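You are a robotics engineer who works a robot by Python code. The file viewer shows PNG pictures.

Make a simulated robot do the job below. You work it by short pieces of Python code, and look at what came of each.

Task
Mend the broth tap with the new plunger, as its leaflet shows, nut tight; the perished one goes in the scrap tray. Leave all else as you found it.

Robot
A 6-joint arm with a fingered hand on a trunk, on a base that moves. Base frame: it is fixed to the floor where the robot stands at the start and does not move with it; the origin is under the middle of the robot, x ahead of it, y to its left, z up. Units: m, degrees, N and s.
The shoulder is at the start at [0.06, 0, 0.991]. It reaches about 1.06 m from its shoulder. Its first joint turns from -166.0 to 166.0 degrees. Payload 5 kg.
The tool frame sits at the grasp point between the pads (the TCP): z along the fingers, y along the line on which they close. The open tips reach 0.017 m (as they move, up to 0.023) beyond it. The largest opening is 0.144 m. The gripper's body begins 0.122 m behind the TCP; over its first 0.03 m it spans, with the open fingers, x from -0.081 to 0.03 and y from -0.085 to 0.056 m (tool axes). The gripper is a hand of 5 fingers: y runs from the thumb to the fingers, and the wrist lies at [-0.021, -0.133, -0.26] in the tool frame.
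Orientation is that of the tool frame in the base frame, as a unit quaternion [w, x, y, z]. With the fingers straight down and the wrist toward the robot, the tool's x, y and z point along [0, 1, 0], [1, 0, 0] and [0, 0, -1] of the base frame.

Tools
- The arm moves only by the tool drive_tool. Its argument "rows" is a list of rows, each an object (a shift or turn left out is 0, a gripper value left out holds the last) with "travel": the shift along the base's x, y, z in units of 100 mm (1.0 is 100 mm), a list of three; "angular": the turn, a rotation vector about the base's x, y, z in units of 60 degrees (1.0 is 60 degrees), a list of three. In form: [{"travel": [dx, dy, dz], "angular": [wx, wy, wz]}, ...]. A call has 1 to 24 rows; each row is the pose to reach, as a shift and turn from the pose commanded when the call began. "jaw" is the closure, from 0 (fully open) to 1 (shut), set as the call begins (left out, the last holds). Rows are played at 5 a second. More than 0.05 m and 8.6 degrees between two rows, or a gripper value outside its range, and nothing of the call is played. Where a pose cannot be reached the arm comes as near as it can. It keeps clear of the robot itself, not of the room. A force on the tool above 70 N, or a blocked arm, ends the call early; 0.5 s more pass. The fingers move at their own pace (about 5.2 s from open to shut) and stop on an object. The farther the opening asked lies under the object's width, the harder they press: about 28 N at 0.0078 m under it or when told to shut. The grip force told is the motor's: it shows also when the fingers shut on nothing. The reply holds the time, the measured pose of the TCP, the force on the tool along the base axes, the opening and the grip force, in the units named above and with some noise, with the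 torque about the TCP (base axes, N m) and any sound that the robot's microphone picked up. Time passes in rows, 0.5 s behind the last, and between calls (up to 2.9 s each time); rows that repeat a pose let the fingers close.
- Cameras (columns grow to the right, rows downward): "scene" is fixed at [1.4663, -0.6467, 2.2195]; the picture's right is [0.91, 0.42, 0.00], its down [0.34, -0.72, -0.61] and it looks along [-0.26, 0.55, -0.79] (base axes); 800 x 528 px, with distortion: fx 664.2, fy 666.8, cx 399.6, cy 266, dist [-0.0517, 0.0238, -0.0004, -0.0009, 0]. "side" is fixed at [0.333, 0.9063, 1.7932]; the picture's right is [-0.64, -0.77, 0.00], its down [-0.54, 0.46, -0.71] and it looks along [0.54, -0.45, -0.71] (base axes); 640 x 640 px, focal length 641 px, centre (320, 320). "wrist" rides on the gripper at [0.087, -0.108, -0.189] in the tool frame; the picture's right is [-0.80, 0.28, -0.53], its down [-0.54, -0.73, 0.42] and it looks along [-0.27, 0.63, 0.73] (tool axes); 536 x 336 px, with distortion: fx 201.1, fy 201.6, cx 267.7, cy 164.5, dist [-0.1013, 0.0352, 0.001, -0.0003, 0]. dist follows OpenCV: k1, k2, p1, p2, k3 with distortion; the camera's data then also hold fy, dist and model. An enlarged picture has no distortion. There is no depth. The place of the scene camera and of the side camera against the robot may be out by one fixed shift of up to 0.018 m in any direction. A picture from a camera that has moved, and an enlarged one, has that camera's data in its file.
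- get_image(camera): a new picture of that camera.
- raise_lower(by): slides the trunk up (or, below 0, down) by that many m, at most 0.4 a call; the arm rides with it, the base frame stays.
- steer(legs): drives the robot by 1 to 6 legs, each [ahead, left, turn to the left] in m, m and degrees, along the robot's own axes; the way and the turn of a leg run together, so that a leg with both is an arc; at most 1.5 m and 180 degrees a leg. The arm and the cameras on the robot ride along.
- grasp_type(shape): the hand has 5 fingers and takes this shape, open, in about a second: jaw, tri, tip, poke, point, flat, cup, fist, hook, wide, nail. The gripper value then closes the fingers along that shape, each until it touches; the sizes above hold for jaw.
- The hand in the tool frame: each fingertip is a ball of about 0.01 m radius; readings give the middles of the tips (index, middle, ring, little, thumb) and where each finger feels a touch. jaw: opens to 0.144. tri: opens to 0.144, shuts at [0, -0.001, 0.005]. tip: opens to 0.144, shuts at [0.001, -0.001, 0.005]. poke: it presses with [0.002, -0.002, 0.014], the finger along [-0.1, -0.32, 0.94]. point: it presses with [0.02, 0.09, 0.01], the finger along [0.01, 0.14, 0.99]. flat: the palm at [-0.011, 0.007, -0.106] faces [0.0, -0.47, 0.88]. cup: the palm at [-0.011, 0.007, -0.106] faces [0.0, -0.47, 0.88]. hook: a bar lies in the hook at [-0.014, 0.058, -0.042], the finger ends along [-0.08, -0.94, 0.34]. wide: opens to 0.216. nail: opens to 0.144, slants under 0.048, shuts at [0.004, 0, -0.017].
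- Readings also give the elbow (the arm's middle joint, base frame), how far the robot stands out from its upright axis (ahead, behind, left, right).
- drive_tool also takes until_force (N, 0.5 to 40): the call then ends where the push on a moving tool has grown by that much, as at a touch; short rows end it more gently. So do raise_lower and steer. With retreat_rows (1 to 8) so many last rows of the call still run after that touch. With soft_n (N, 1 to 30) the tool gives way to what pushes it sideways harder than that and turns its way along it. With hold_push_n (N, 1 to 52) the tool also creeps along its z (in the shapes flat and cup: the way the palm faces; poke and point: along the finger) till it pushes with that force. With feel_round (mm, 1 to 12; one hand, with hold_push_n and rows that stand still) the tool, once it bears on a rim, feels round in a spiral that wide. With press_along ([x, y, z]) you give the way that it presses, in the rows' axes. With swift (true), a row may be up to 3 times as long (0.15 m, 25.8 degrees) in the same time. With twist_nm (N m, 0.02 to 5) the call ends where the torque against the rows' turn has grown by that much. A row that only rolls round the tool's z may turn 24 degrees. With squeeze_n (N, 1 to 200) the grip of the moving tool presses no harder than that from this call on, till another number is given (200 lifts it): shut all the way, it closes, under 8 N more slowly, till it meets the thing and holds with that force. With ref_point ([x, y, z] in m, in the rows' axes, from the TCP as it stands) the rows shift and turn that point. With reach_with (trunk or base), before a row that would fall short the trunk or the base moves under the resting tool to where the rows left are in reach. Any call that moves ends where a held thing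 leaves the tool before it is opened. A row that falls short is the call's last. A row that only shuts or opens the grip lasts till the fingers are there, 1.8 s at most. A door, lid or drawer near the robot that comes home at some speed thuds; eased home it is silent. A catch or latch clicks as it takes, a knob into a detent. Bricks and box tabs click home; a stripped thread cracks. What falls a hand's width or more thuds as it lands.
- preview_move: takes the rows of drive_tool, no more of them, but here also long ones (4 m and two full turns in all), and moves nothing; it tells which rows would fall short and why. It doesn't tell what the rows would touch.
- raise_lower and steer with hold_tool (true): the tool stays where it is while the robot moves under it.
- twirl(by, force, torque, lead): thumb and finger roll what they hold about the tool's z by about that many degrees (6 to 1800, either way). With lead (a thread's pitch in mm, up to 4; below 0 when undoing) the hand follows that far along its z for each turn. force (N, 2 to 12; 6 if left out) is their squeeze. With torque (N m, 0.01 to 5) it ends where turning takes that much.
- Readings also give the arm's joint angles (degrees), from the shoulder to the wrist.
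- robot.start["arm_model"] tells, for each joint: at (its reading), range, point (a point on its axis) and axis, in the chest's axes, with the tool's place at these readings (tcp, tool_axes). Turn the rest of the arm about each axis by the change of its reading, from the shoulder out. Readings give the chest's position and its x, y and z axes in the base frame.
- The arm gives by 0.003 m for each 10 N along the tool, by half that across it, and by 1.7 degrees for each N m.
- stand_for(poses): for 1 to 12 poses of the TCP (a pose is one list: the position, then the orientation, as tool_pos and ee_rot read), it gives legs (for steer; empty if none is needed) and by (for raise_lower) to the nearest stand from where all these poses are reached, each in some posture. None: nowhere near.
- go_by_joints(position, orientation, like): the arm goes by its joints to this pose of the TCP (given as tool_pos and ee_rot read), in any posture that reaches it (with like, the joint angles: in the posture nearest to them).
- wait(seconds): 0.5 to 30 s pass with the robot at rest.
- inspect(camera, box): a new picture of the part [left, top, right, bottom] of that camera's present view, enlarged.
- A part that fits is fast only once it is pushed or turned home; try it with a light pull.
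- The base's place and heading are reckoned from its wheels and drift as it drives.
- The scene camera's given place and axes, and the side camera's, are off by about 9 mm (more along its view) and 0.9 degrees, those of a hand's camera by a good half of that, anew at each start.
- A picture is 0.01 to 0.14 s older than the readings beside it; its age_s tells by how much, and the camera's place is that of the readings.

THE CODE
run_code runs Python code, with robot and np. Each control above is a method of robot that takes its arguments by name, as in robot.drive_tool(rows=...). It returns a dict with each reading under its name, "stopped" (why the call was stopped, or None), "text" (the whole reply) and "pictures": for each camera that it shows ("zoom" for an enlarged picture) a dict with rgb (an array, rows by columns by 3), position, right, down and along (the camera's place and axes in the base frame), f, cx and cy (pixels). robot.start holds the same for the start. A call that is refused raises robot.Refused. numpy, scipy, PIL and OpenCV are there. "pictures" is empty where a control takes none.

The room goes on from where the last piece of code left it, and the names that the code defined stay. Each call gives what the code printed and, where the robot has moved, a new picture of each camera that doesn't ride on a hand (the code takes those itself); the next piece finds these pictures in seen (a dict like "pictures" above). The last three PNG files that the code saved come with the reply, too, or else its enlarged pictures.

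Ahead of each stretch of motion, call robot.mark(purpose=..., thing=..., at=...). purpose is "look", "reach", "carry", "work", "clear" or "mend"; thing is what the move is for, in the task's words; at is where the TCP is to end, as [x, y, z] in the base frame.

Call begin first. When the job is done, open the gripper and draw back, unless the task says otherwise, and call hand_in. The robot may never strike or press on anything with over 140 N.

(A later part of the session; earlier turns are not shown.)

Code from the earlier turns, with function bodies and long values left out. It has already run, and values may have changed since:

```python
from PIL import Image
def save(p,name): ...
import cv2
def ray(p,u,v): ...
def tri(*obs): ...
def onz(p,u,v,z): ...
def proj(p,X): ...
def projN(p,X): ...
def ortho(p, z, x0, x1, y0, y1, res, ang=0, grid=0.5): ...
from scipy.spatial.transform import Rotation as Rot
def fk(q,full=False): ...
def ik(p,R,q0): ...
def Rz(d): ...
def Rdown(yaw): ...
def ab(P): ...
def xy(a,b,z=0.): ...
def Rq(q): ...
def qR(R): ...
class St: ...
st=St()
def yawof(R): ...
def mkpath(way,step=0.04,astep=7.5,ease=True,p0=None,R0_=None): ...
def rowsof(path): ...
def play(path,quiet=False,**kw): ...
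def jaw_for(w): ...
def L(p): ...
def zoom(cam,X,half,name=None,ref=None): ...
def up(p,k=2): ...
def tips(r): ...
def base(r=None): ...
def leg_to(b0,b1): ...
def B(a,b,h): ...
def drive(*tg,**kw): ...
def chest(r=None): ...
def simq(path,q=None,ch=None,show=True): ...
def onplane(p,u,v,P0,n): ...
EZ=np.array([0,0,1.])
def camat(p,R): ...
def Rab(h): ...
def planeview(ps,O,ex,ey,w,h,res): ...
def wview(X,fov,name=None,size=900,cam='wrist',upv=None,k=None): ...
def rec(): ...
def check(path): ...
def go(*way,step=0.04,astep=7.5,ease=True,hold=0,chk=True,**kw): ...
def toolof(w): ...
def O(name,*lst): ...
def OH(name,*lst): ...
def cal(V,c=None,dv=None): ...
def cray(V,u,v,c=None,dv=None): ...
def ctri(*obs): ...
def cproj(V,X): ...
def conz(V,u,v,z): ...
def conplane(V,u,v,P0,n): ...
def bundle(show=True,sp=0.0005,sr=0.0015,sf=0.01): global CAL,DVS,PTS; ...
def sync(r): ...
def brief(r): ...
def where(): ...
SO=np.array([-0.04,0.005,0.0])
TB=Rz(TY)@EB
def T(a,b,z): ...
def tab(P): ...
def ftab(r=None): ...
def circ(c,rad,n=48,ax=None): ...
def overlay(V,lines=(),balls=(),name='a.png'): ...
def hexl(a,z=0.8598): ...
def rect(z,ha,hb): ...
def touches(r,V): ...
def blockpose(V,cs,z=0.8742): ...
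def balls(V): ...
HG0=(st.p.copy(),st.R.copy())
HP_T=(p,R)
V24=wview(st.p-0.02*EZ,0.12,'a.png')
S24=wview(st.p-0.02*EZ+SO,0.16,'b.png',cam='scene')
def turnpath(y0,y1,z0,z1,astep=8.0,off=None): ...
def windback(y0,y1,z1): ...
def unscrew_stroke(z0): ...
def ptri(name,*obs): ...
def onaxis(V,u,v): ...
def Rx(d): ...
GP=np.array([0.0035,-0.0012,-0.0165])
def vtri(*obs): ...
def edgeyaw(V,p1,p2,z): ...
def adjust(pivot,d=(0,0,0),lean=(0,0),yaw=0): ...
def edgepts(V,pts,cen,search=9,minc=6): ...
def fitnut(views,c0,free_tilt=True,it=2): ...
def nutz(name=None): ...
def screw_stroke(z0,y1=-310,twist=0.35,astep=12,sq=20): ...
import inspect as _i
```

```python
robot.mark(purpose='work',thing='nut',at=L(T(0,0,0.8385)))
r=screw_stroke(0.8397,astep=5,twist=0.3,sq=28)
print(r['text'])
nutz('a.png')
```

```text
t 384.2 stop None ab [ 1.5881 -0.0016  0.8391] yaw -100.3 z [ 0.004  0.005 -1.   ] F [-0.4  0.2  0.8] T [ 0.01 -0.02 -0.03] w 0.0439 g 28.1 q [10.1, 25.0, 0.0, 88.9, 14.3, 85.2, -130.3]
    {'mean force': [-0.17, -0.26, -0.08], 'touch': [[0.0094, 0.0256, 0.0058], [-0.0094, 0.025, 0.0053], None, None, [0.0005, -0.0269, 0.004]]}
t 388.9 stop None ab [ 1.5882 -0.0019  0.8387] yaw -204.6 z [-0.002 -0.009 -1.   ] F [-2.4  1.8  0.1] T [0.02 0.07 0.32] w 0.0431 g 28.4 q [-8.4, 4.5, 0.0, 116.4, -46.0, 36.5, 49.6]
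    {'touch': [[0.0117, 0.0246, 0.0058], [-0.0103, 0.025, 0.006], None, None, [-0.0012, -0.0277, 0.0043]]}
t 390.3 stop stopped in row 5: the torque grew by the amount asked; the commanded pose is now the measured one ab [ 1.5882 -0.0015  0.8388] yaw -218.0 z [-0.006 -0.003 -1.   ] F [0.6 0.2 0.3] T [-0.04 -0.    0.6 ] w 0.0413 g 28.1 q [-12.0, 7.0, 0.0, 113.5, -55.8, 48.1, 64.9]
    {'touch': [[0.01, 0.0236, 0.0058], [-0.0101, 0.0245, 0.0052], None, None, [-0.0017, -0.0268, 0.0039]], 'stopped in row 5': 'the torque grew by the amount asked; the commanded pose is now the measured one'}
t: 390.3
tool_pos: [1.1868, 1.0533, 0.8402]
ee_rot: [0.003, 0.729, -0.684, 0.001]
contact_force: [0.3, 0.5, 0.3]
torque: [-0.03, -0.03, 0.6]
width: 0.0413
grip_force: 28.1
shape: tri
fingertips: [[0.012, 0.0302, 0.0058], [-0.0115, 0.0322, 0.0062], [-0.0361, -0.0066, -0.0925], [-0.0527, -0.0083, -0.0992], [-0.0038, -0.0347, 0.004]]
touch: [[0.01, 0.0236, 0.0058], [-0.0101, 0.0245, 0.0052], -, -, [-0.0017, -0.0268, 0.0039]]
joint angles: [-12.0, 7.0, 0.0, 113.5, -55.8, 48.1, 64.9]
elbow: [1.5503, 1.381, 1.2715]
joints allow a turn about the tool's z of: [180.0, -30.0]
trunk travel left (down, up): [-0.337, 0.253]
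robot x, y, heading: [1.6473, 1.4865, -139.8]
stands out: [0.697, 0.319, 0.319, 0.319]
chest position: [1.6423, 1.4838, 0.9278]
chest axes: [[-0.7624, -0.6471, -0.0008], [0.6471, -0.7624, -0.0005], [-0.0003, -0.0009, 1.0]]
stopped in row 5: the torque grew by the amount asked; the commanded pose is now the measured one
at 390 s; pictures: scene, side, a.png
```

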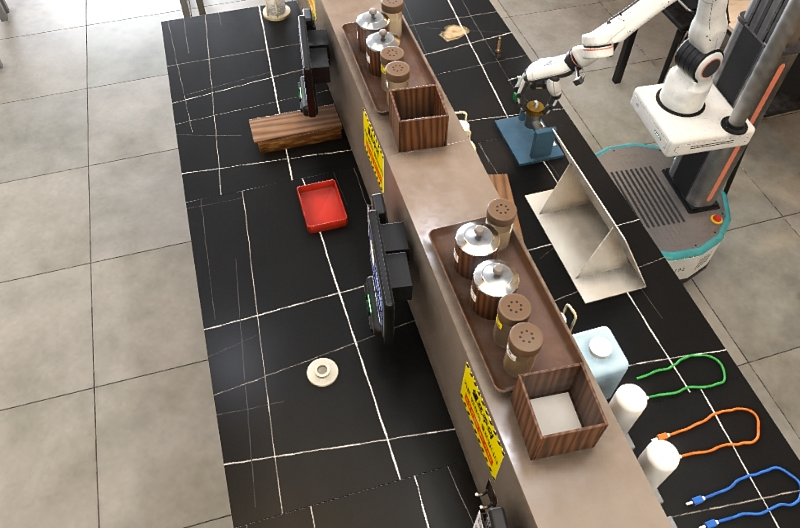

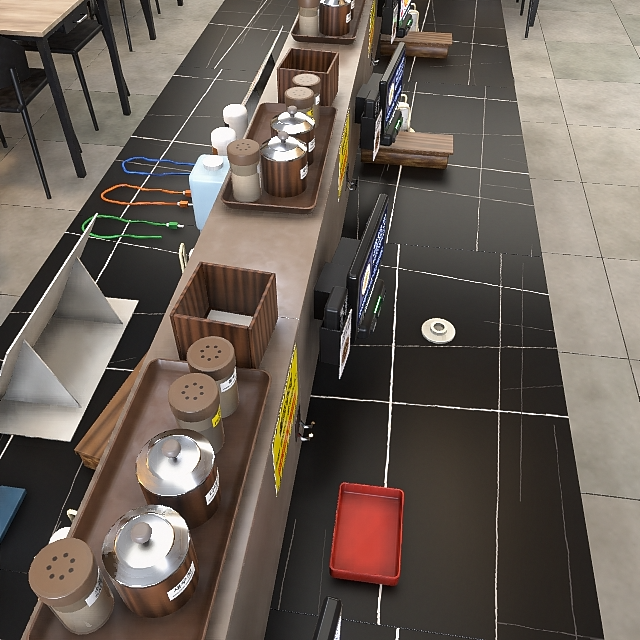

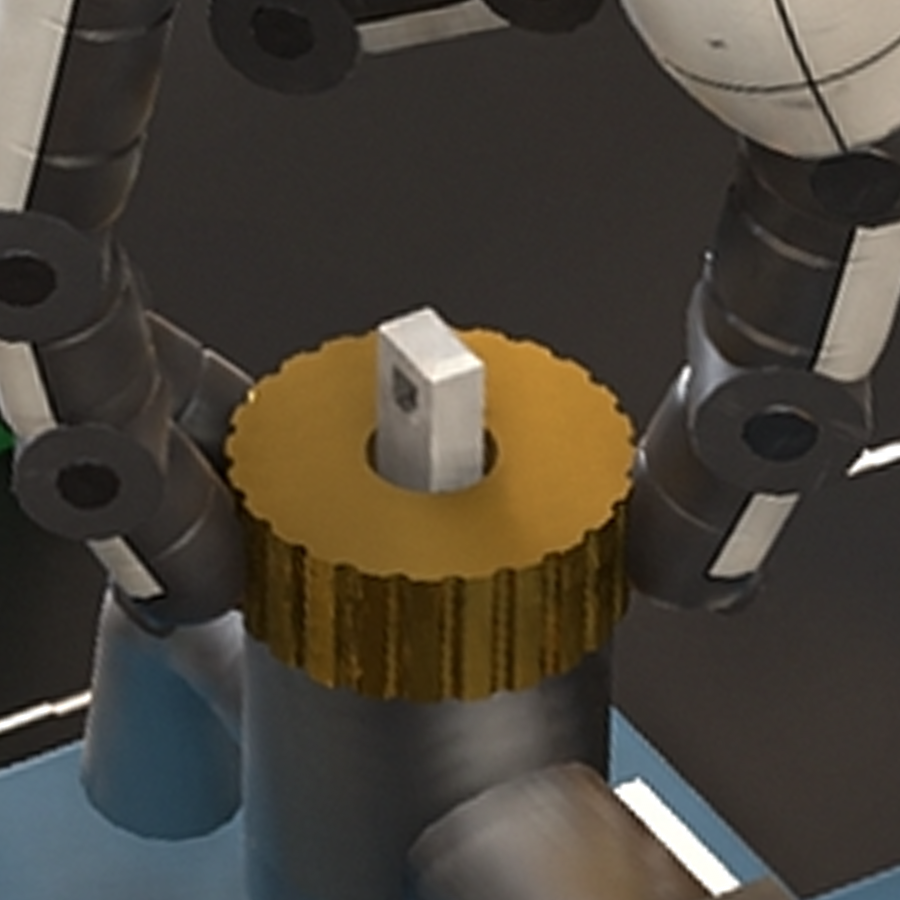

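```python
S_a=wview(T(0,0,0.84)+SO,0.08,None,cam='scene')
robot.mark(purpose='work',thing='nut',at=L(st.p))
p=st.p.copy();R=st.R.copy()
path=[(p,Rot.from_rotvec([0,0,-np.radians(k*1.5)]).as_matrix()@R) for k in range(1,8)]
r=play(path,twist_nm=0.2)
print(r['text'])
S_b=wview(T(0,0,0.84)+SO,0.08,None,cam='scene')
Image.fromarray(np.hstack([S_a['rgb'],S_b['rgb']])).save('a.png')
```

```text
t 391.4 stop stopped in row 3: the torque grew by the amount asked; the commanded pose is now the measured one ab [ 1.5883 -0.0012  0.8389] yaw -218.0 z [-0.006 -0.003 -1.   ] F [ 2.2  1.5 -0.4] T [-0.08 -0.03  0.76] w 0.0407 g 27.6 q [-12.0, 7.0, 0.0, 113.4, -55.7, 48.4, 64.7]
    {'touch': [[0.0117, 0.0237, 0.0057], [-0.0102, 0.0254, 0.0058], None, None, [-0.0008, -0.0265, 0.0047]], 'stopped in row 3': 'the torque grew by the amount asked; the commanded pose is now the measured one'}
t: 391.4
tool_pos: [1.1867, 1.0536, 0.8403]
ee_rot: [0.003, 0.729, -0.685, 0.001]
contact_force: [0.7, 2.6, -0.4]
torque: [-0.04, -0.07, 0.76]
width: 0.0407
grip_force: 27.6
shape: tri
fingertips: [[0.012, 0.0302, 0.0058], [-0.0115, 0.0322, 0.0062], [-0.0361, -0.0066, -0.0925], [-0.0527, -0.0083, -0.0992], [-0.003, -0.0352, 0.0039]]
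touch: [[0.0117, 0.0237, 0.0057], [-0.0102, 0.0254, 0.0058], -, -, [-0.0008, -0.0265, 0.0047]]
joint angles: [-12.0, 7.0, 0.0, 113.4, -55.7, 48.4, 64.7]
elbow: [1.5481, 1.3768, 1.2725]
joints allow a turn about the tool's z of: [180.0, -30.0]
trunk travel left (down, up): [-0.337, 0.253]
robot x, y, heading: [1.6473, 1.4864, -139.8]
stands out: [0.697, 0.319, 0.319, 0.319]
chest position: [1.6423, 1.4837, 0.9277]
chest axes: [[-0.7623, -0.6473, -0.0008], [0.6473, -0.7623, -0.0004], [-0.0003, -0.0009, 1.0]]
stopped in row 3: the torque grew by the amount asked; the commanded pose is now the measured one
at 391 s; pictures: scene, side, a.png
```

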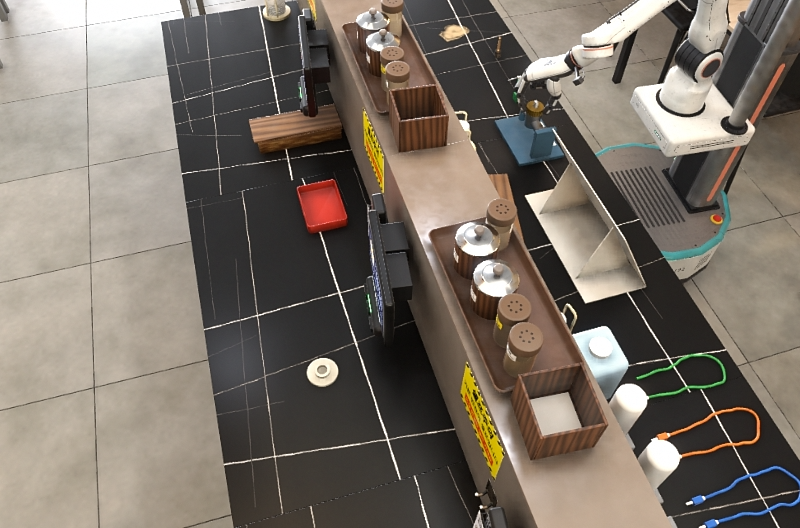

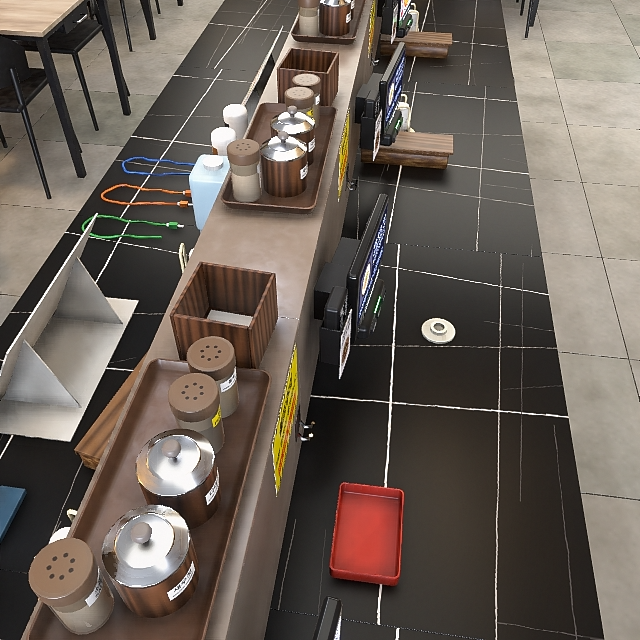

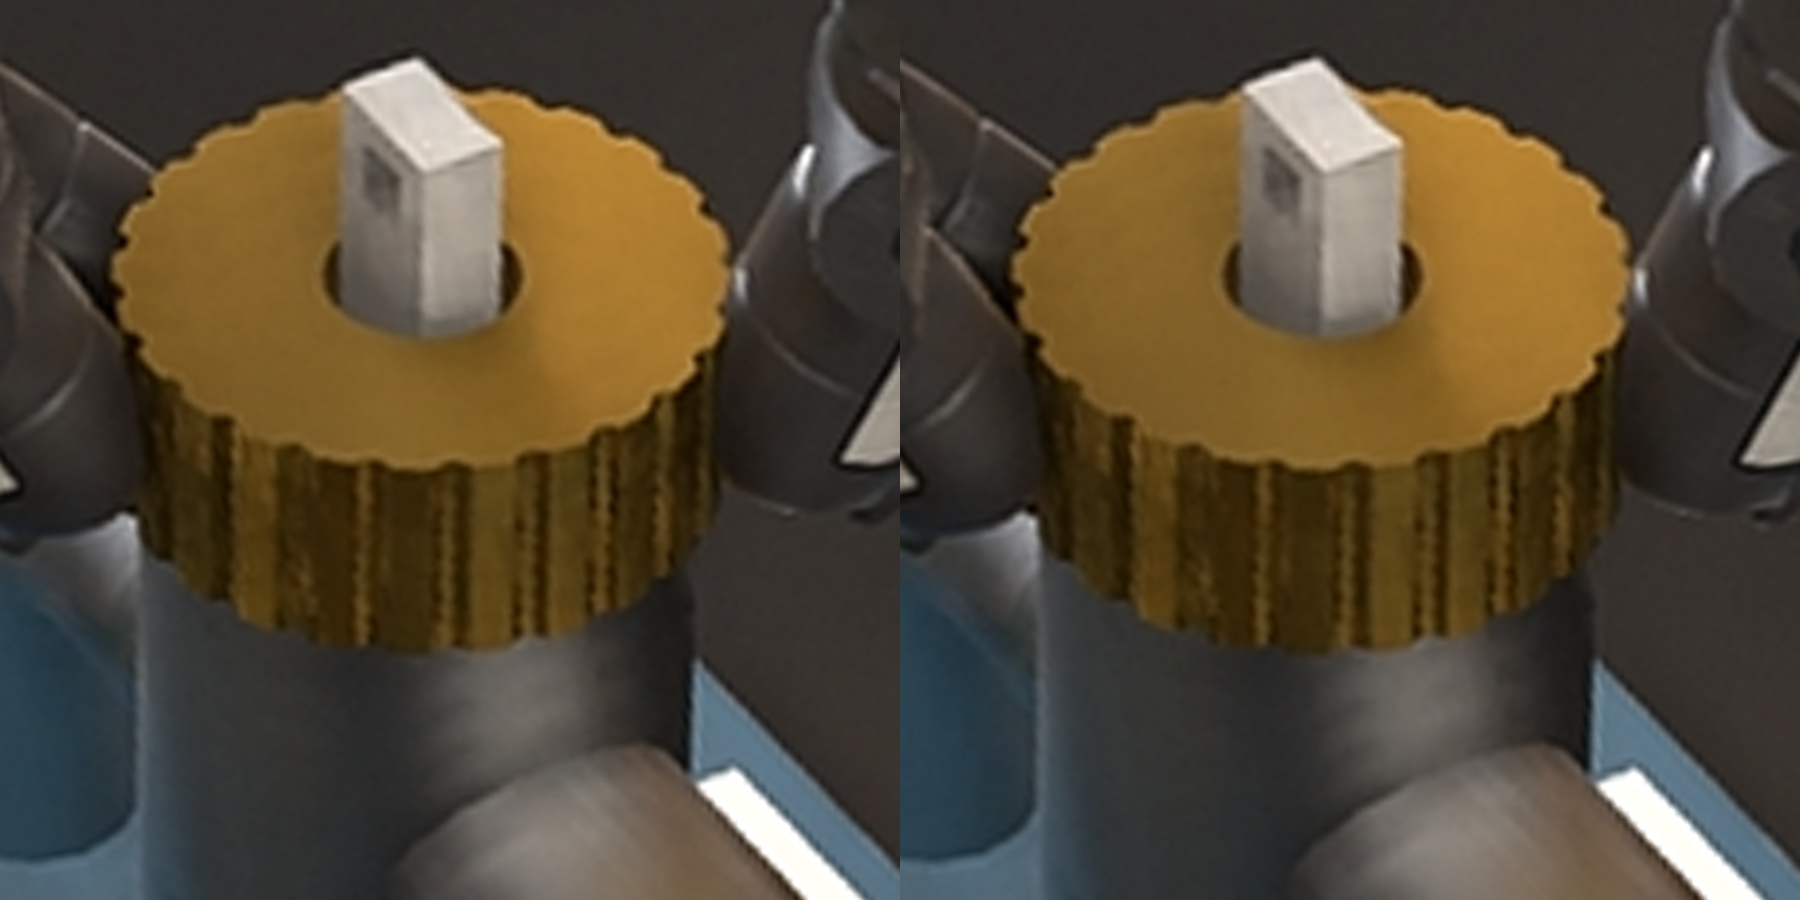

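```python
vs=[k for k,v in globals().items() if isinstance(v,dict) and 'rgb' in v]
print(vs)
sv=[k for k in vs if globals()[k].get('cam')=='scene']
print(sv)
ims=[]
for k in sv:
    im=cv2.resize(globals()[k]['rgb'],(300,300)).copy();cv2.putText(im,k,(5,25),0,0.8,(255,255,0),2);ims.append(im)
while len(ims)%6: ims.append(np.zeros((300,300,3),np.uint8))
Image.fromarray(np.vstack([np.hstack(ims[i:i+6]) for i in range(0,len(ims),6)])).save('a.png')
```

```text
['S', 'D', 'W0', 'Z1', 'Z2', 'Z3', 'Z', 'Wa', 'Za', 'Zb', 'Zc', 'Za2', 'Zb2', 'Zc2', 'Za3', 'Za4', 'Zb4', 'Zc4', 'Wb', 'W1', 'W2', 'w', 'V2a', 'V2b', 'c_', 'V3a', 'V3b', 'V3c', 'V4a', 'V4b', 'V4c', 'S4', 'V5a', 'V5b', 'S5', 'V6a', 'V6b', 'S6', 'ST', 'H6', 'V', 'S7', 'H7', 'S8', 'H8', 'V9', 'S9', 'V9b', 'S10', 'V10', 'V11', 'V12', 'S12', 'V13', 'S13', 'V14', 'S14', 'V15', 'S15', 'V16', 'S16', 'V17', 'S17', 'V18', 'V19', 'V20', 'S20', 'V21', 'S21', 'Sx', 'Vx', 'V22', 'S22', 'V23', 'V24', 'S24', 'V25', 'S25', 'V26', 'V27', 'S27', 'V28', 'S28', 'V29', 'V30', 'S30', 'V31', 'S31', 'V32', 'S32', 'V33', 'S33', 'V34', 'S34', 'V35', 'S35', 'V36', 'V37', 'V38', 'S38', 'V39', 'S39', 'V40', 'S40', 'V41', 'S41', 'V42', 'S42', 'V43', 'S43', 'V44', 'S44', 'V45', 'S45', 'V46', 'S46', 'V47', 'S47', 'S48', 'V49', 'V50', 'S50', 'V51', 'S51', 'V52', 'S52', 'V53', 'S53', 'S_a', 'S_b']
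['S4', 'S5', 'S6', 'ST', 'S7', 'S8', 'S9', 'S10', 'S12', 'S13', 'S14', 'S15', 'S16', 'S17', 'S20', 'S21', 'Sx', 'S22', 'S24', 'S25', 'S27', 'S28', 'S30', 'S31', 'S32', 'S33', 'S34', 'S35', 'S38', 'S39', 'S40', 'S41', 'S42', 'S43', 'S44', 'S45', 'S46', 'S47', 'S48', 'S50', 'S51', 'S52', 'S53', 'S_a', 'S_b']
at 391 s; pictures: none, as the robot has not moved
```

```python
def reproj(Vs,Vt):
    n=Vt['rgb'].shape[0];u,v=np.meshgrid(np.arange(n)+.5,np.arange(n)+.5)
    d=Vt['along']+((u-Vt['cx'])/Vt['f'])[...,None]*Vt['right']+((v-Vt['cy'])/Vt['f'])[...,None]*Vt['down']
    z=d@Vs['along'];a=Vs['cx']+Vs['f']*(d@Vs['right'])/z-.5;b=Vs['cy']+Vs['f']*(d@Vs['down'])/z-.5
    return cv2.remap(Vs['rgb'],a.astype(np.float32),b.astype(np.float32),cv2.INTER_CUBIC)
ims=[cv2.resize(reproj(globals()[k],S_b),(600,600)) for k in ['S4','S6','S20','S25','S22','S_b']]
Image.fromarray(np.vstack([np.hstack(ims[:3]),np.hstack(ims[3:])])).save('cmp.png')
```

```text
at 391 s; pictures: cmp.png
```

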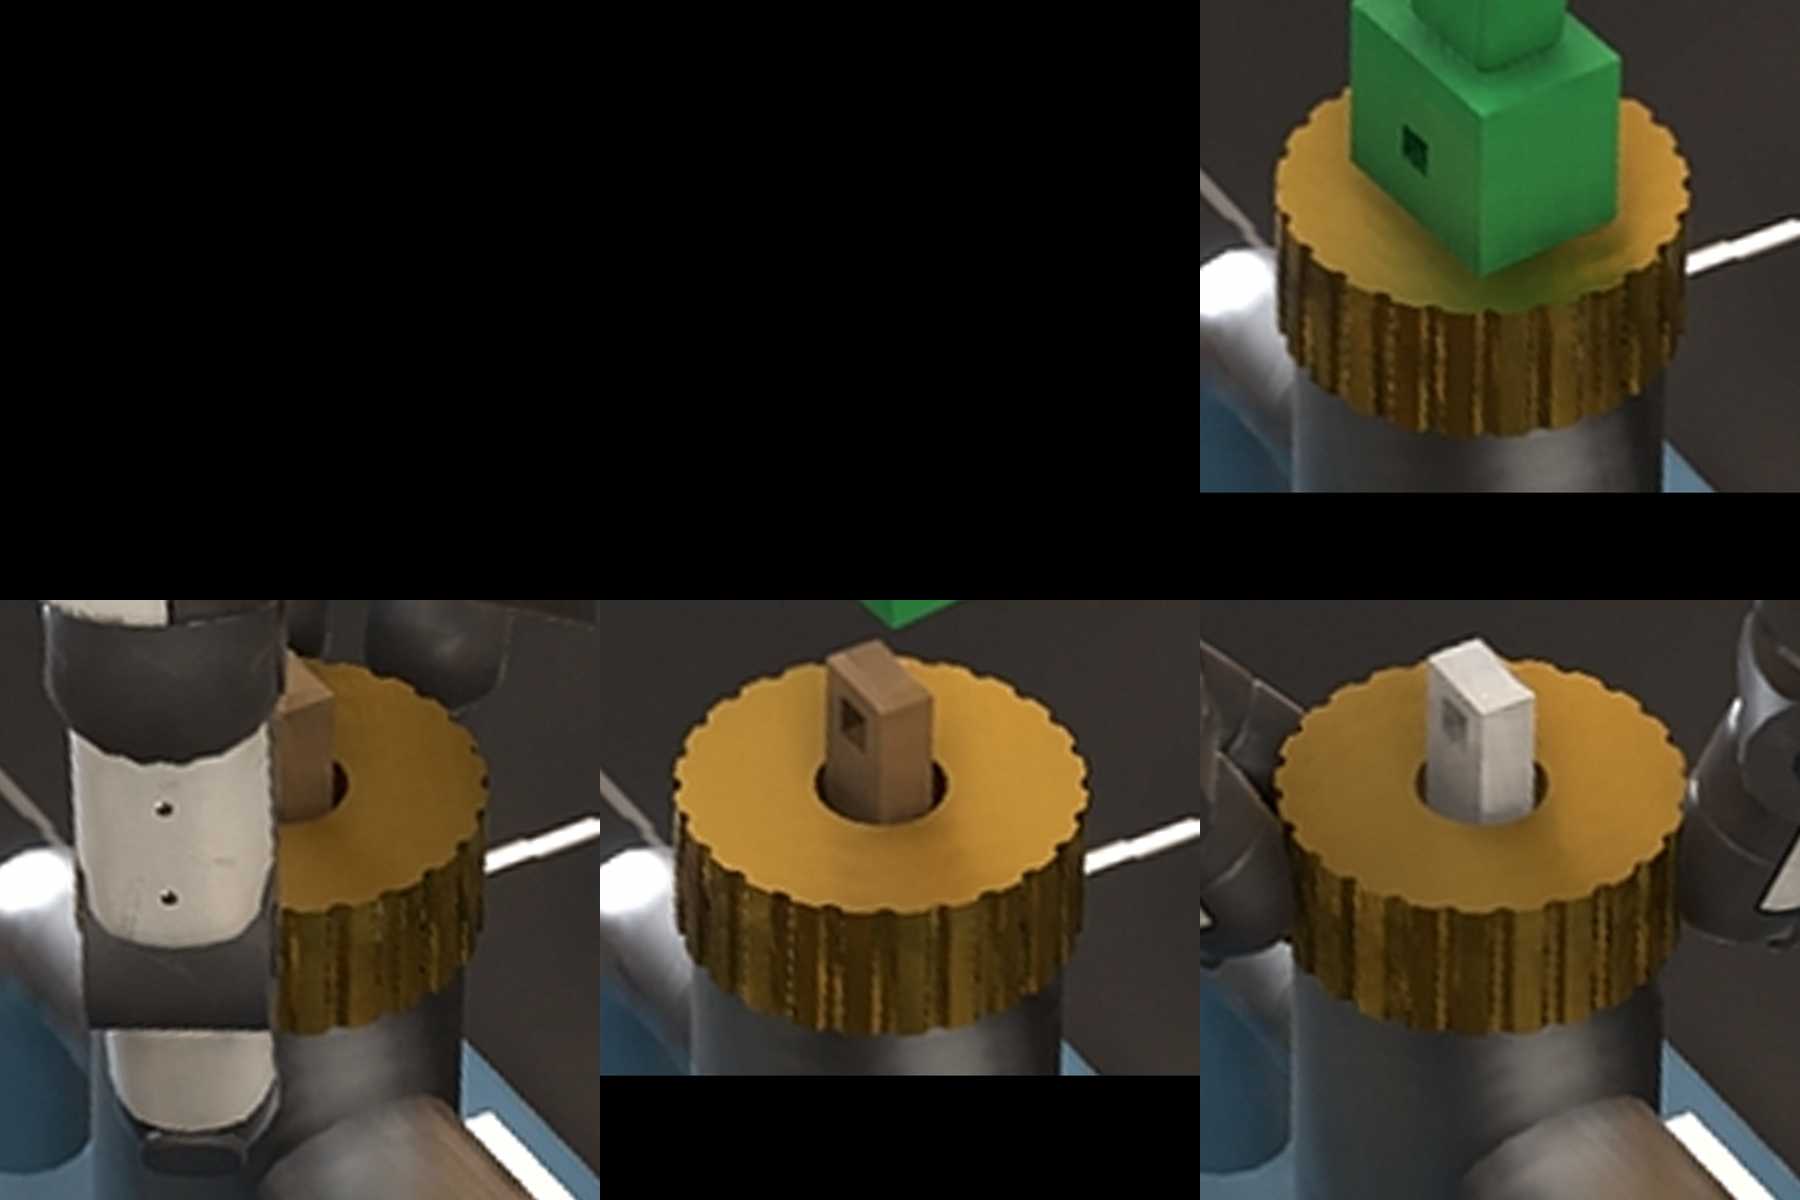

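```python
robot.mark(purpose='work',thing='nut',at=L(st.p))
p=st.p.copy();R=st.R.copy()
path=[(p,Rot.from_rotvec([0,0,-np.radians(k*1.5)]).as_matrix()@R) for k in range(1,8)]
r=play(path,twist_nm=0.45)
print(r['text'])
S_c=wview(T(0,0,0.84)+SO,0.08,None,cam='scene')
Image.fromarray(np.hstack([S_b['rgb'],S_c['rgb']])).save('a.png')
```

```text
t 393.1 stop stopped in row 5: the torque grew by the amount asked; the commanded pose is now the measured one ab [ 1.5891 -0.0016  0.8384] yaw -221.0 z [ 0.  0. -1.] F [1.9 3.5 0.1] T [-0.04  0.03  1.05] w 0.0408 g 27.7 q [-12.7, 7.7, 0.0, 112.6, -57.1, 51.3, 67.1]
    {'touch': [[0.0094, 0.0249, 0.0055], [-0.0118, 0.0241, 0.0058], None, None, [-0.0015, -0.0277, 0.0039]], 'stopped in row 5': 'the torque grew by the amount asked; the commanded pose is now the measured one'}
t: 393.1
tool_pos: [1.1875, 1.0538, 0.8398]
ee_rot: [0.0, 0.711, -0.703, 0.0]
contact_force: [-0.9, 3.9, 0.1]
torque: [-0.05, -0.01, 1.05]
width: 0.0408
grip_force: 27.7
shape: tri
fingertips: [[0.012, 0.0302, 0.0058], [-0.0129, 0.0317, 0.0062], [-0.0361, -0.0066, -0.0925], [-0.0527, -0.0083, -0.0992], [-0.003, -0.0352, 0.0039]]
touch: [[0.0094, 0.0249, 0.0055], [-0.0118, 0.0241, 0.0058], -, -, [-0.0015, -0.0277, 0.0039]]
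joint angles: [-12.7, 7.7, 0.0, 112.6, -57.1, 51.3, 67.1]
elbow: [1.5456, 1.3772, 1.2751]
joints allow a turn about the tool's z of: [180.0, -30.0]
trunk travel left (down, up): [-0.337, 0.253]
robot x, y, heading: [1.6473, 1.4864, -139.8]
stands out: [0.695, 0.319, 0.319, 0.319]
chest position: [1.6422, 1.4837, 0.9278]
chest axes: [[-0.7623, -0.6472, -0.0009], [0.6472, -0.7623, -0.0004], [-0.0004, -0.0009, 1.0]]
stopped in row 5: the torque grew by the amount asked; the commanded pose is now the measured one
at 393 s; pictures: scene, side, a.png
```

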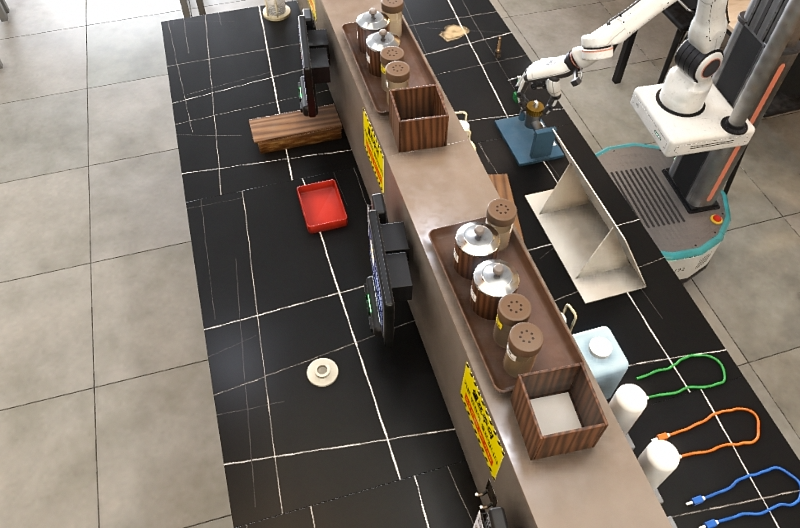

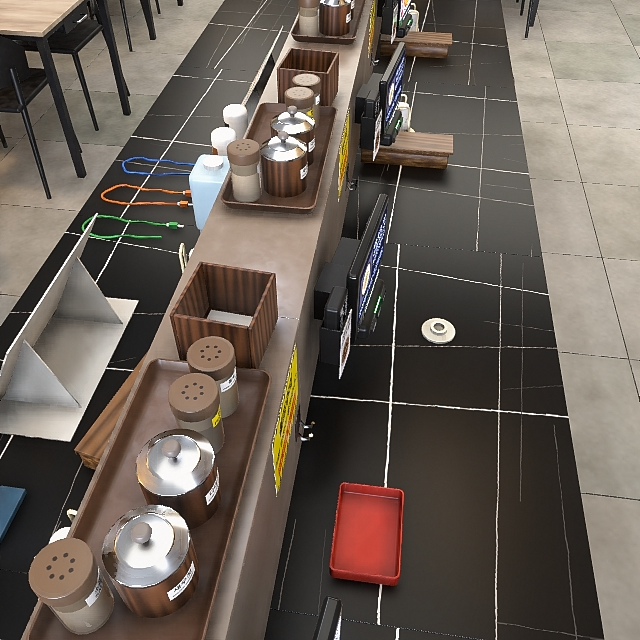

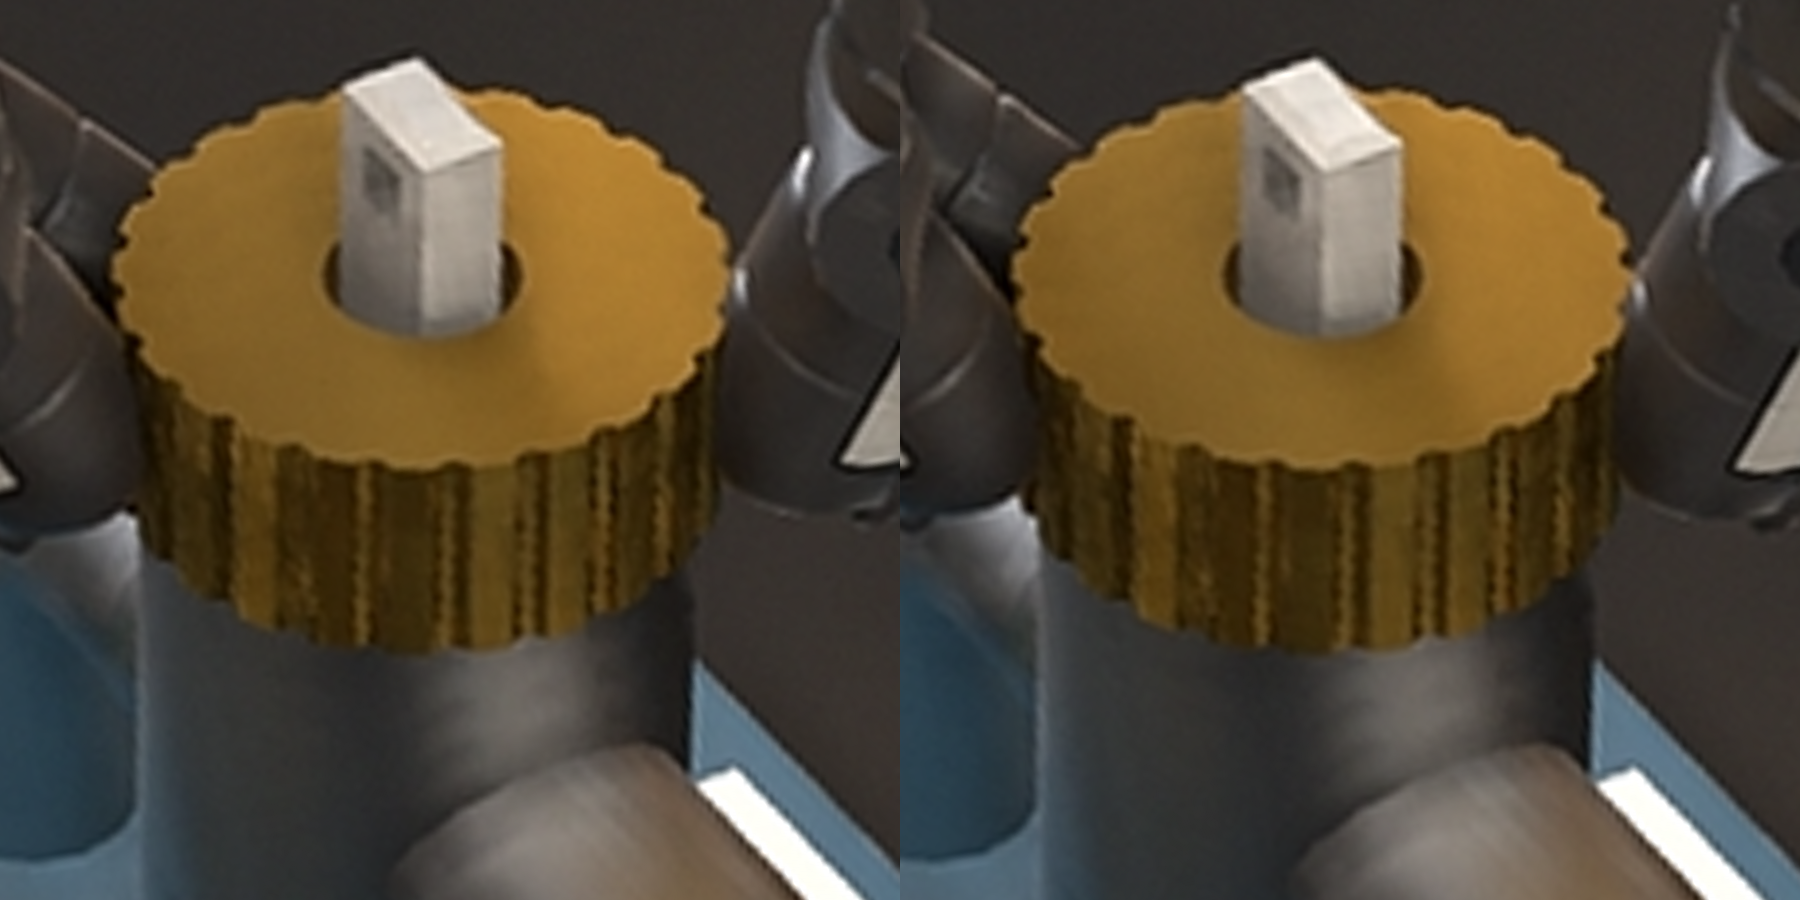

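```python
print(ab(HP_T),ab(HG0))
S60=wview(xy(1.62,0.21,0.735)+SO,0.14,'a.png',cam='scene')
save(V24,'b.png');save(S24,'c.png')
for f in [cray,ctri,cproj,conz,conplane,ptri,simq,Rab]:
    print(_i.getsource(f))
```

```text
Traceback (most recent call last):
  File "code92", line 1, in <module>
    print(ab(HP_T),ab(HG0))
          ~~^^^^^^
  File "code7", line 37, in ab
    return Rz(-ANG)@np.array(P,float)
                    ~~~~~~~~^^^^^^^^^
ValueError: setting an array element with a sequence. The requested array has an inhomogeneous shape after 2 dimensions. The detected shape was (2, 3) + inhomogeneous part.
at 393 s; pictures: none, as the robot has not moved
```

```python
print(HP_T,HG0)
S60=wview(xy(1.62,0.21,0.735)+SO,0.14,'a.png',cam='scene')
save(V24,'b.png');save(S24,'c.png')
```

```text
(array([1.0725, 1.2328, 0.7524]), array([[ 0.7286, -0.6849,  0.0063],
       [-0.6849, -0.7286,  0.0042],
       [ 0.0017, -0.0073, -1.    ]])) (array([1.1825, 1.0534, 0.8985]), array([[ 0.7302, -0.6833,  0.    ],
       [-0.6833, -0.7302,  0.    ],
       [ 0.    ,  0.    , -1.    ]]))
at 393 s; pictures: a.png, b.png, c.png
```

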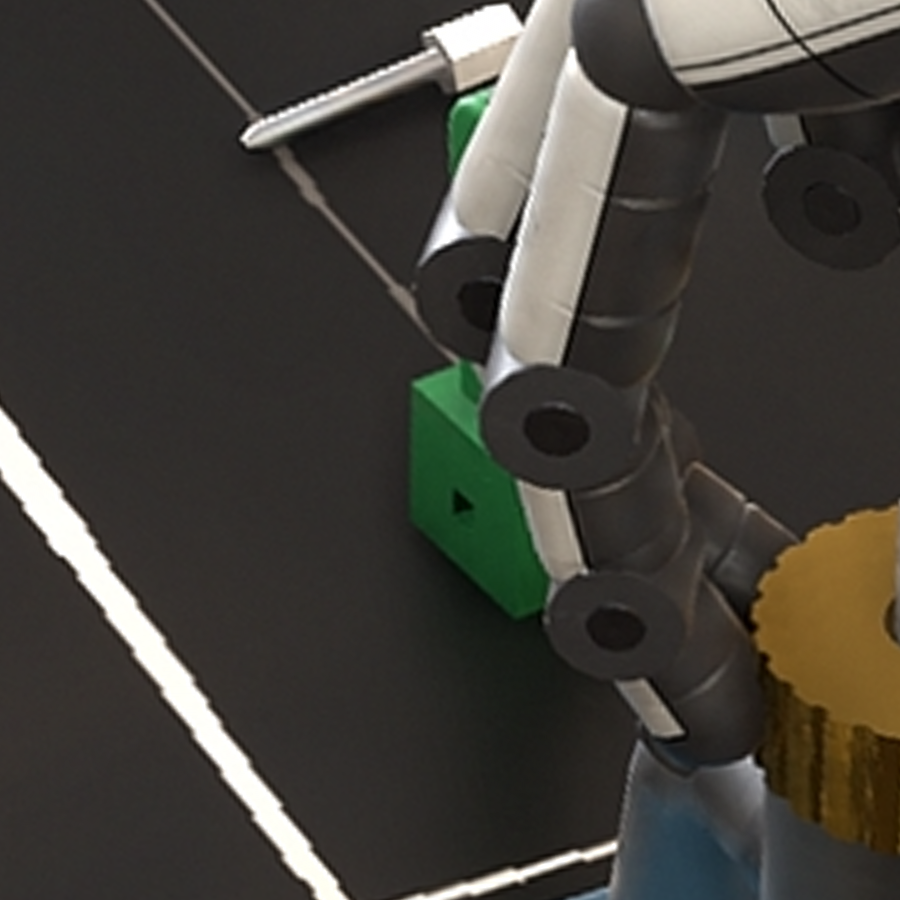

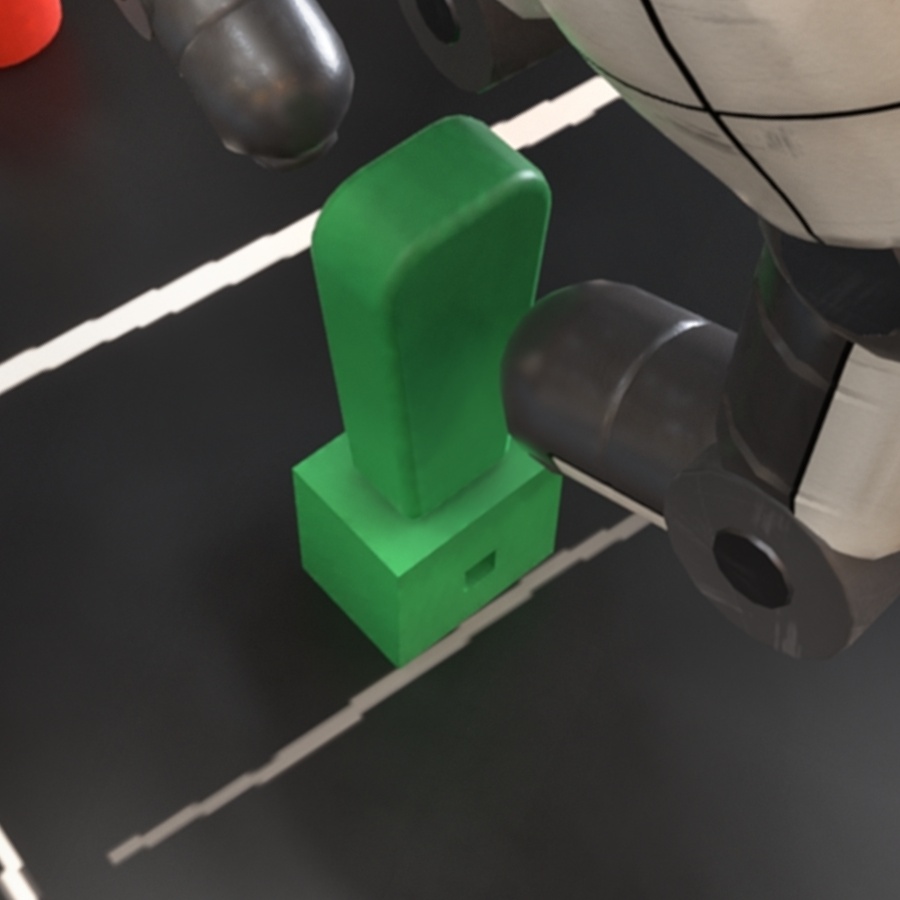

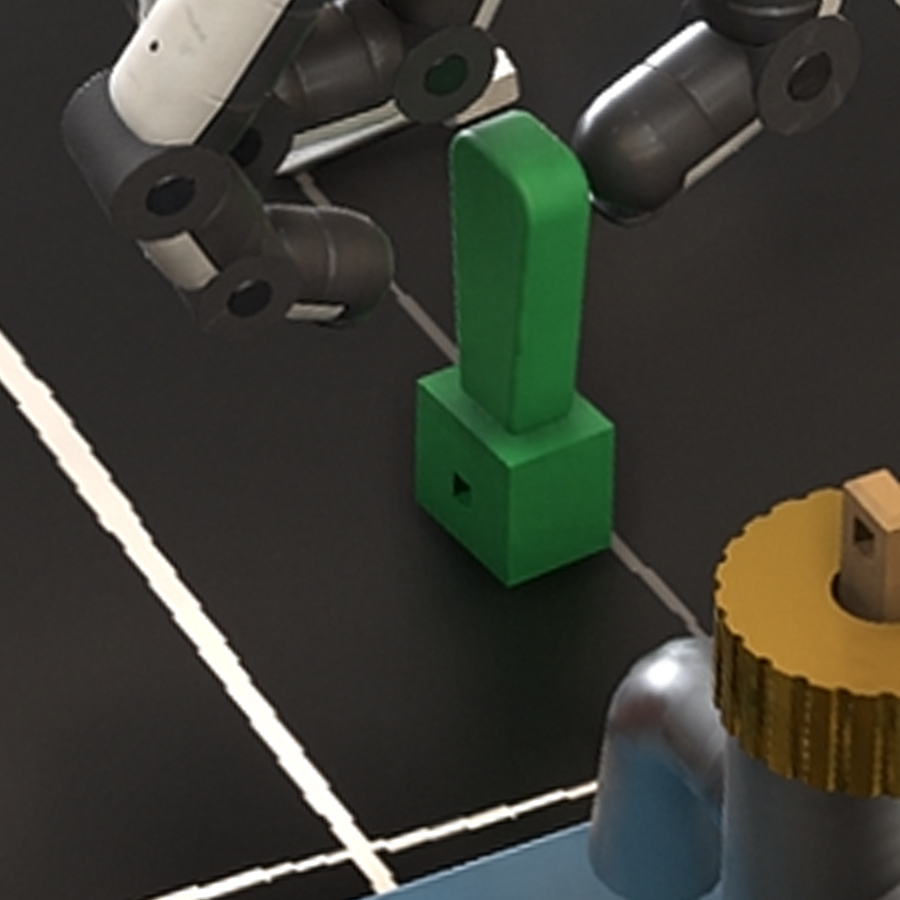

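```python
print('corner top',vtri((V24,398,576),(S24,614,423)),'bottom',vtri((V24,398,667),(S24,611,545)))
print('far corner top',vtri((V24,293,469),(S24,511,465)),'bottom',vtri((V24,302,566),(S24,509,586)))
for z in (0.728,):
    blockpose(V24,[(561,477),(398,576),(293,469)],z)
    blockpose(S24,[(416,380),(511,465),(614,423)],z)
    print(edgeyaw(V24,(398,576),(561,477),z),edgeyaw(V24,(398,576),(293,469),z),edgeyaw(S24,(511,465),(416,380),z),edgeyaw(S24,(511,465),(614,423),z))
print('lever top',vtri((V24,432,178),(S24,517,140)))
print('HP',tab(HP_T[0]),'pinch',tab(HP_T[0]+HP_T[1]@GP),'V24 tcp',tab(V24['tp']),V24['tips'][[0,4]])
for k in('V21','V22','V23'):
    V=globals()[k];print(k,tab(V['tp']),V['tips'][[0,4]].tolist(),tab(V['tp']+V['tR']@V['tips'][[0,4]].mean(0)))
Image.fromarray(np.vstack([np.hstack([cv2.resize(globals()[k]['rgb'],(600,600)) for k in row]) for row in (('V20','V21','V22'),('S21','S22','V23'))])).save('a.png')
```

```text
corner top (array([0.0587, 0.1914, 0.7254]), array([0.7247, 0.7261])) bottom (array([0.0584, 0.1913, 0.698 ]), array([0.6977, 0.6984]))
far corner top (array([0.0366, 0.1895, 0.7256]), array([0.725 , 0.7261])) bottom (array([0.0364, 0.1894, 0.6983]), array([0.698 , 0.6986]))
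turn -1.1 -175.3 centre [0.0495 0.2029 0.728 ] size 0.026886324342951334 0.022028732715301362
turn 5.9 4.8 centre [0.0449 0.2031 0.728 ] size 0.029811816717777464 0.022136626133210463
(np.float64(-1.1), np.float64(0.0269)) (np.float64(4.7), np.float64(0.022)) (np.float64(5.9), np.float64(0.0298)) (np.float64(4.8), np.float64(0.0221))
lever top (array([0.0463, 0.2057, 0.7836]), array([0.783 , 0.7843]))
HP [0.0423 0.2104 0.7524] pinch [0.0435 0.207  0.7689] V24 tcp [0.0423 0.2105 0.7523] [[ 0.0024  0.0292 -0.0166]
 [ 0.0022 -0.0314 -0.0181]]
V21 [-0.0028  0.0032  0.8983] [[0.0055, 0.0123, -0.0163], [0.0028, -0.0182, -0.0192]] [ 0.0002 -0.0008  0.9161]
V22 [-0.0016  0.0041  0.9385] [[0.0054, 0.012, -0.0152], [0.0026, -0.0171, -0.0179]] [0.0011 0.0003 0.9551]
V23 [0.0423 0.2104 0.7524] [[0.0054, 0.012, -0.0152], [0.0026, -0.0171, -0.0179]] [0.0449 0.2066 0.7689]
at 393 s; pictures: a.png
```

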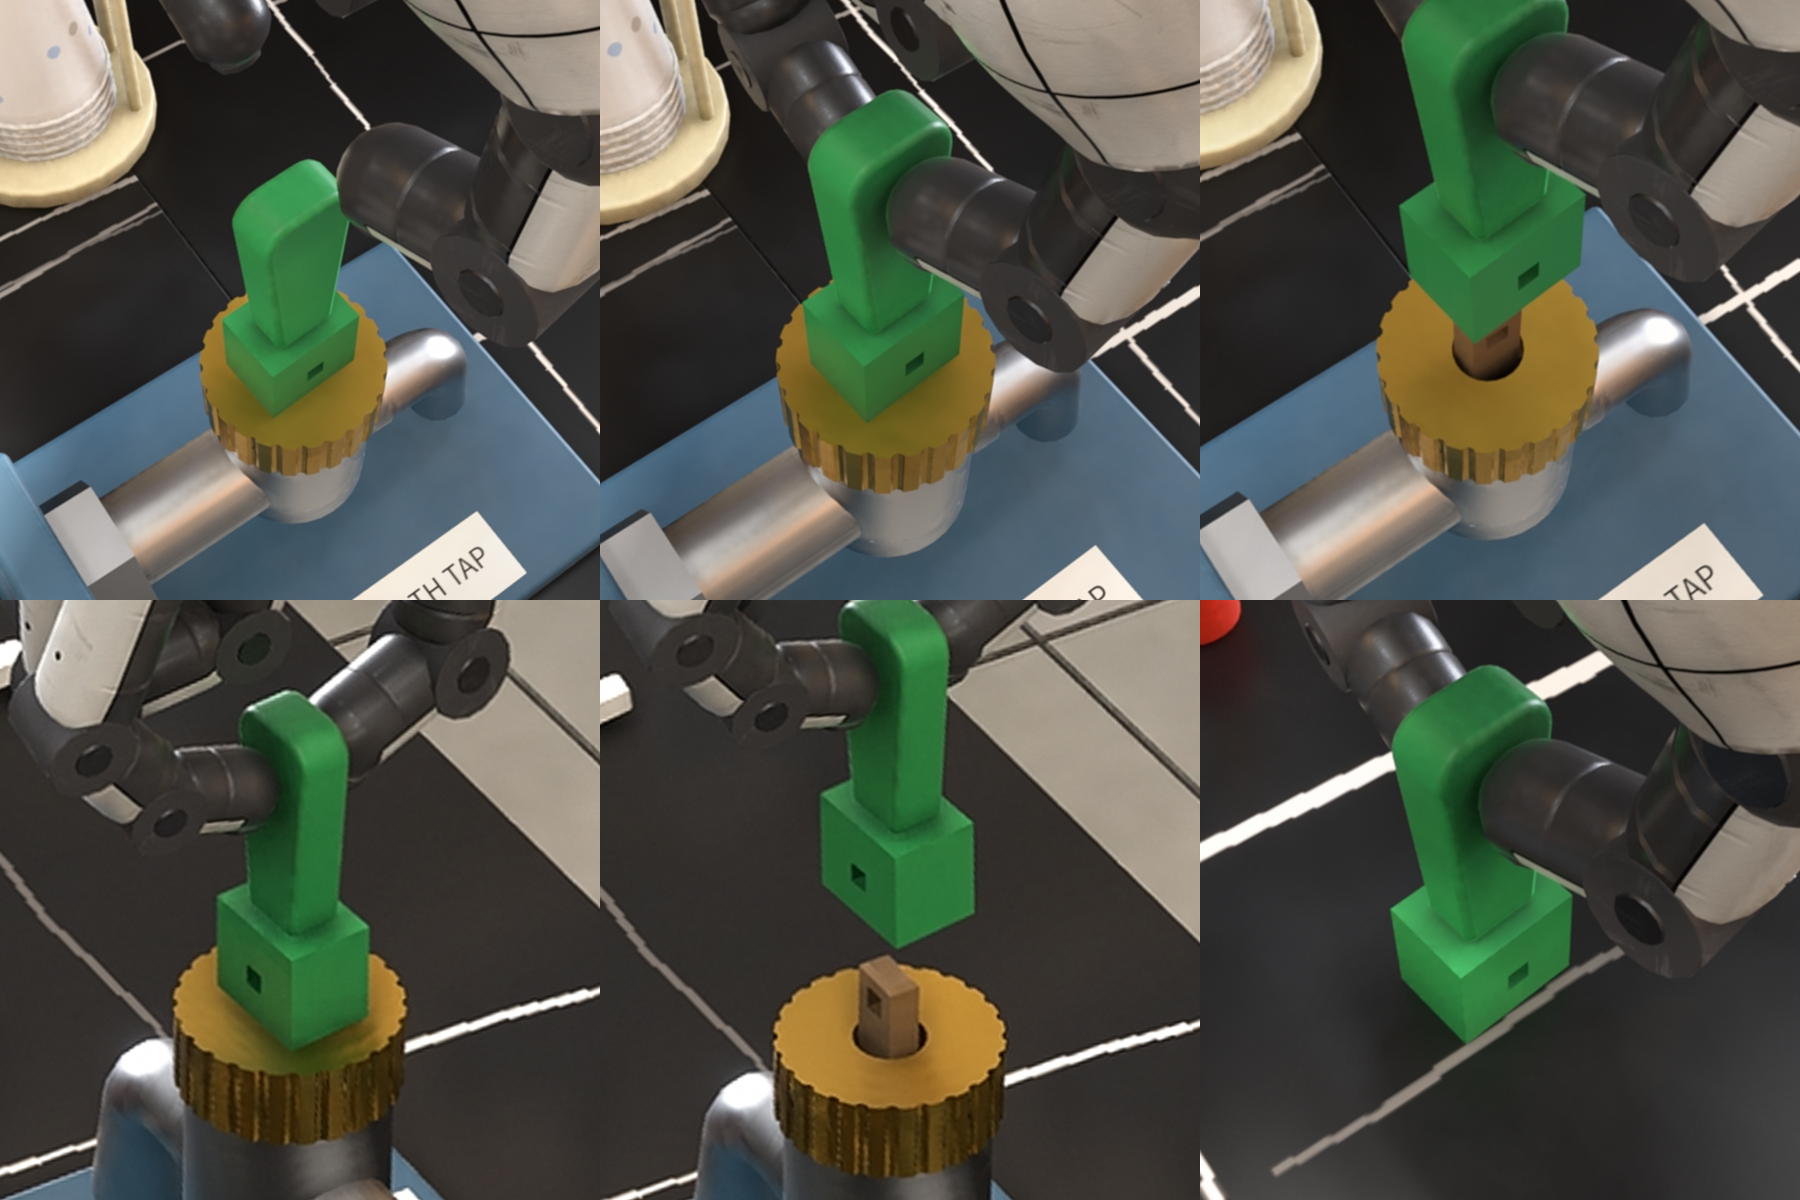

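```python
HPm=np.array([0.004,-0.0025,-0.0165])
Rh2=Rab(-176.5)@Rx(-3)
HP2=T(0.0463,0.2054,0.767)-Rh2@HPm
robot.mark(purpose='clear',thing='nut',at=L(T(0,0,0.905)))
r=go((st.p,None),hold=1,jaw=jaw_for(0.072),chk=False)
r=go((T(0,0,0.875),None),(T(0.004,0.02,0.91),Rab(-210)),step=0.025)
robot.mark(purpose='reach',thing='handle',at=L(HP2))
r=robot.grasp_type(shape='nail');st.last=r;brief(r)
r=go((HP2+0.13*EZ-0.03*TB,Rh2),(HP2+0.055*EZ,Rh2),step=0.017,astep=4,jaw=jaw_for(0.036))
print(r['fingertips'])
V61=wview(T(0.046,0.205,0.75),0.15,'a.png');S61=wview(T(0.046,0.205,0.76)+SO,0.16,'b.png',cam='scene');ftab()
```

```text
t 395.0 stop None ab [ 1.5892 -0.0012  0.8385] yaw -223.1 z [-0.     0.002 -1.   ] F [-0.7 -0.5 -0.1] T [ 0.03 -0.01  0.04] w 0.0714 g 0.1 q [-13.1, 8.2, 0.0, 111.9, -57.8, 53.0, 68.3]
    {'mean force': [-0.13, 0.82, -0.26]}
t 396.5 stop None ab [1.5885 0.0182 0.9101] yaw -211.9 z [-0.005  0.005 -1.   ] F [ 0.2  0.5 -0.6] T [-0.01 -0.01  0.04] w 0.0714 g 0.1 q [-8.2, 1.1, 0.0, 109.8, -47.1, 50.6, 45.2]
t 397.4 stop None ab [1.5886 0.0181 0.9097] yaw -212.1 z [-0.005  0.005 -1.   ] F [0.6 0.7 0.5] T [0.01 0.04 0.  ] w 0.1362 g 0.1 q [-8.2, 1.1, 0.0, 109.8, -47.3, 50.7, 45.4]
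t 402.1 stop None ab [1.6198 0.2088 0.8066] yaw -178.6 z [-0.055 -0.006 -0.998] F [-0.2  0.7 -0.1] T [-0.01 -0.01 -0.04] w 0.0359 g 0.1 q [27.9, 8.4, 0.0, 117.8, 41.3, 30.0, -77.8]
[[0.0028, 0.0279, -0.0161], [-0.0128, -0.0051, -0.068], [-0.0346, -0.0098, -0.0785], [-0.0517, -0.0108, -0.0873], [0.0031, -0.0291, -0.018]]
tcp [0.0413 0.2108 0.8066] index [0.0143 0.2084 0.8243] thumb [0.0713 0.2073 0.823 ] tool [0.0028, 0.0279, -0.0161] [-0.0128, -0.0051, -0.068] [0.0031, -0.0291, -0.018]
at 402 s; pictures: scene, side, a.png, b.png
```

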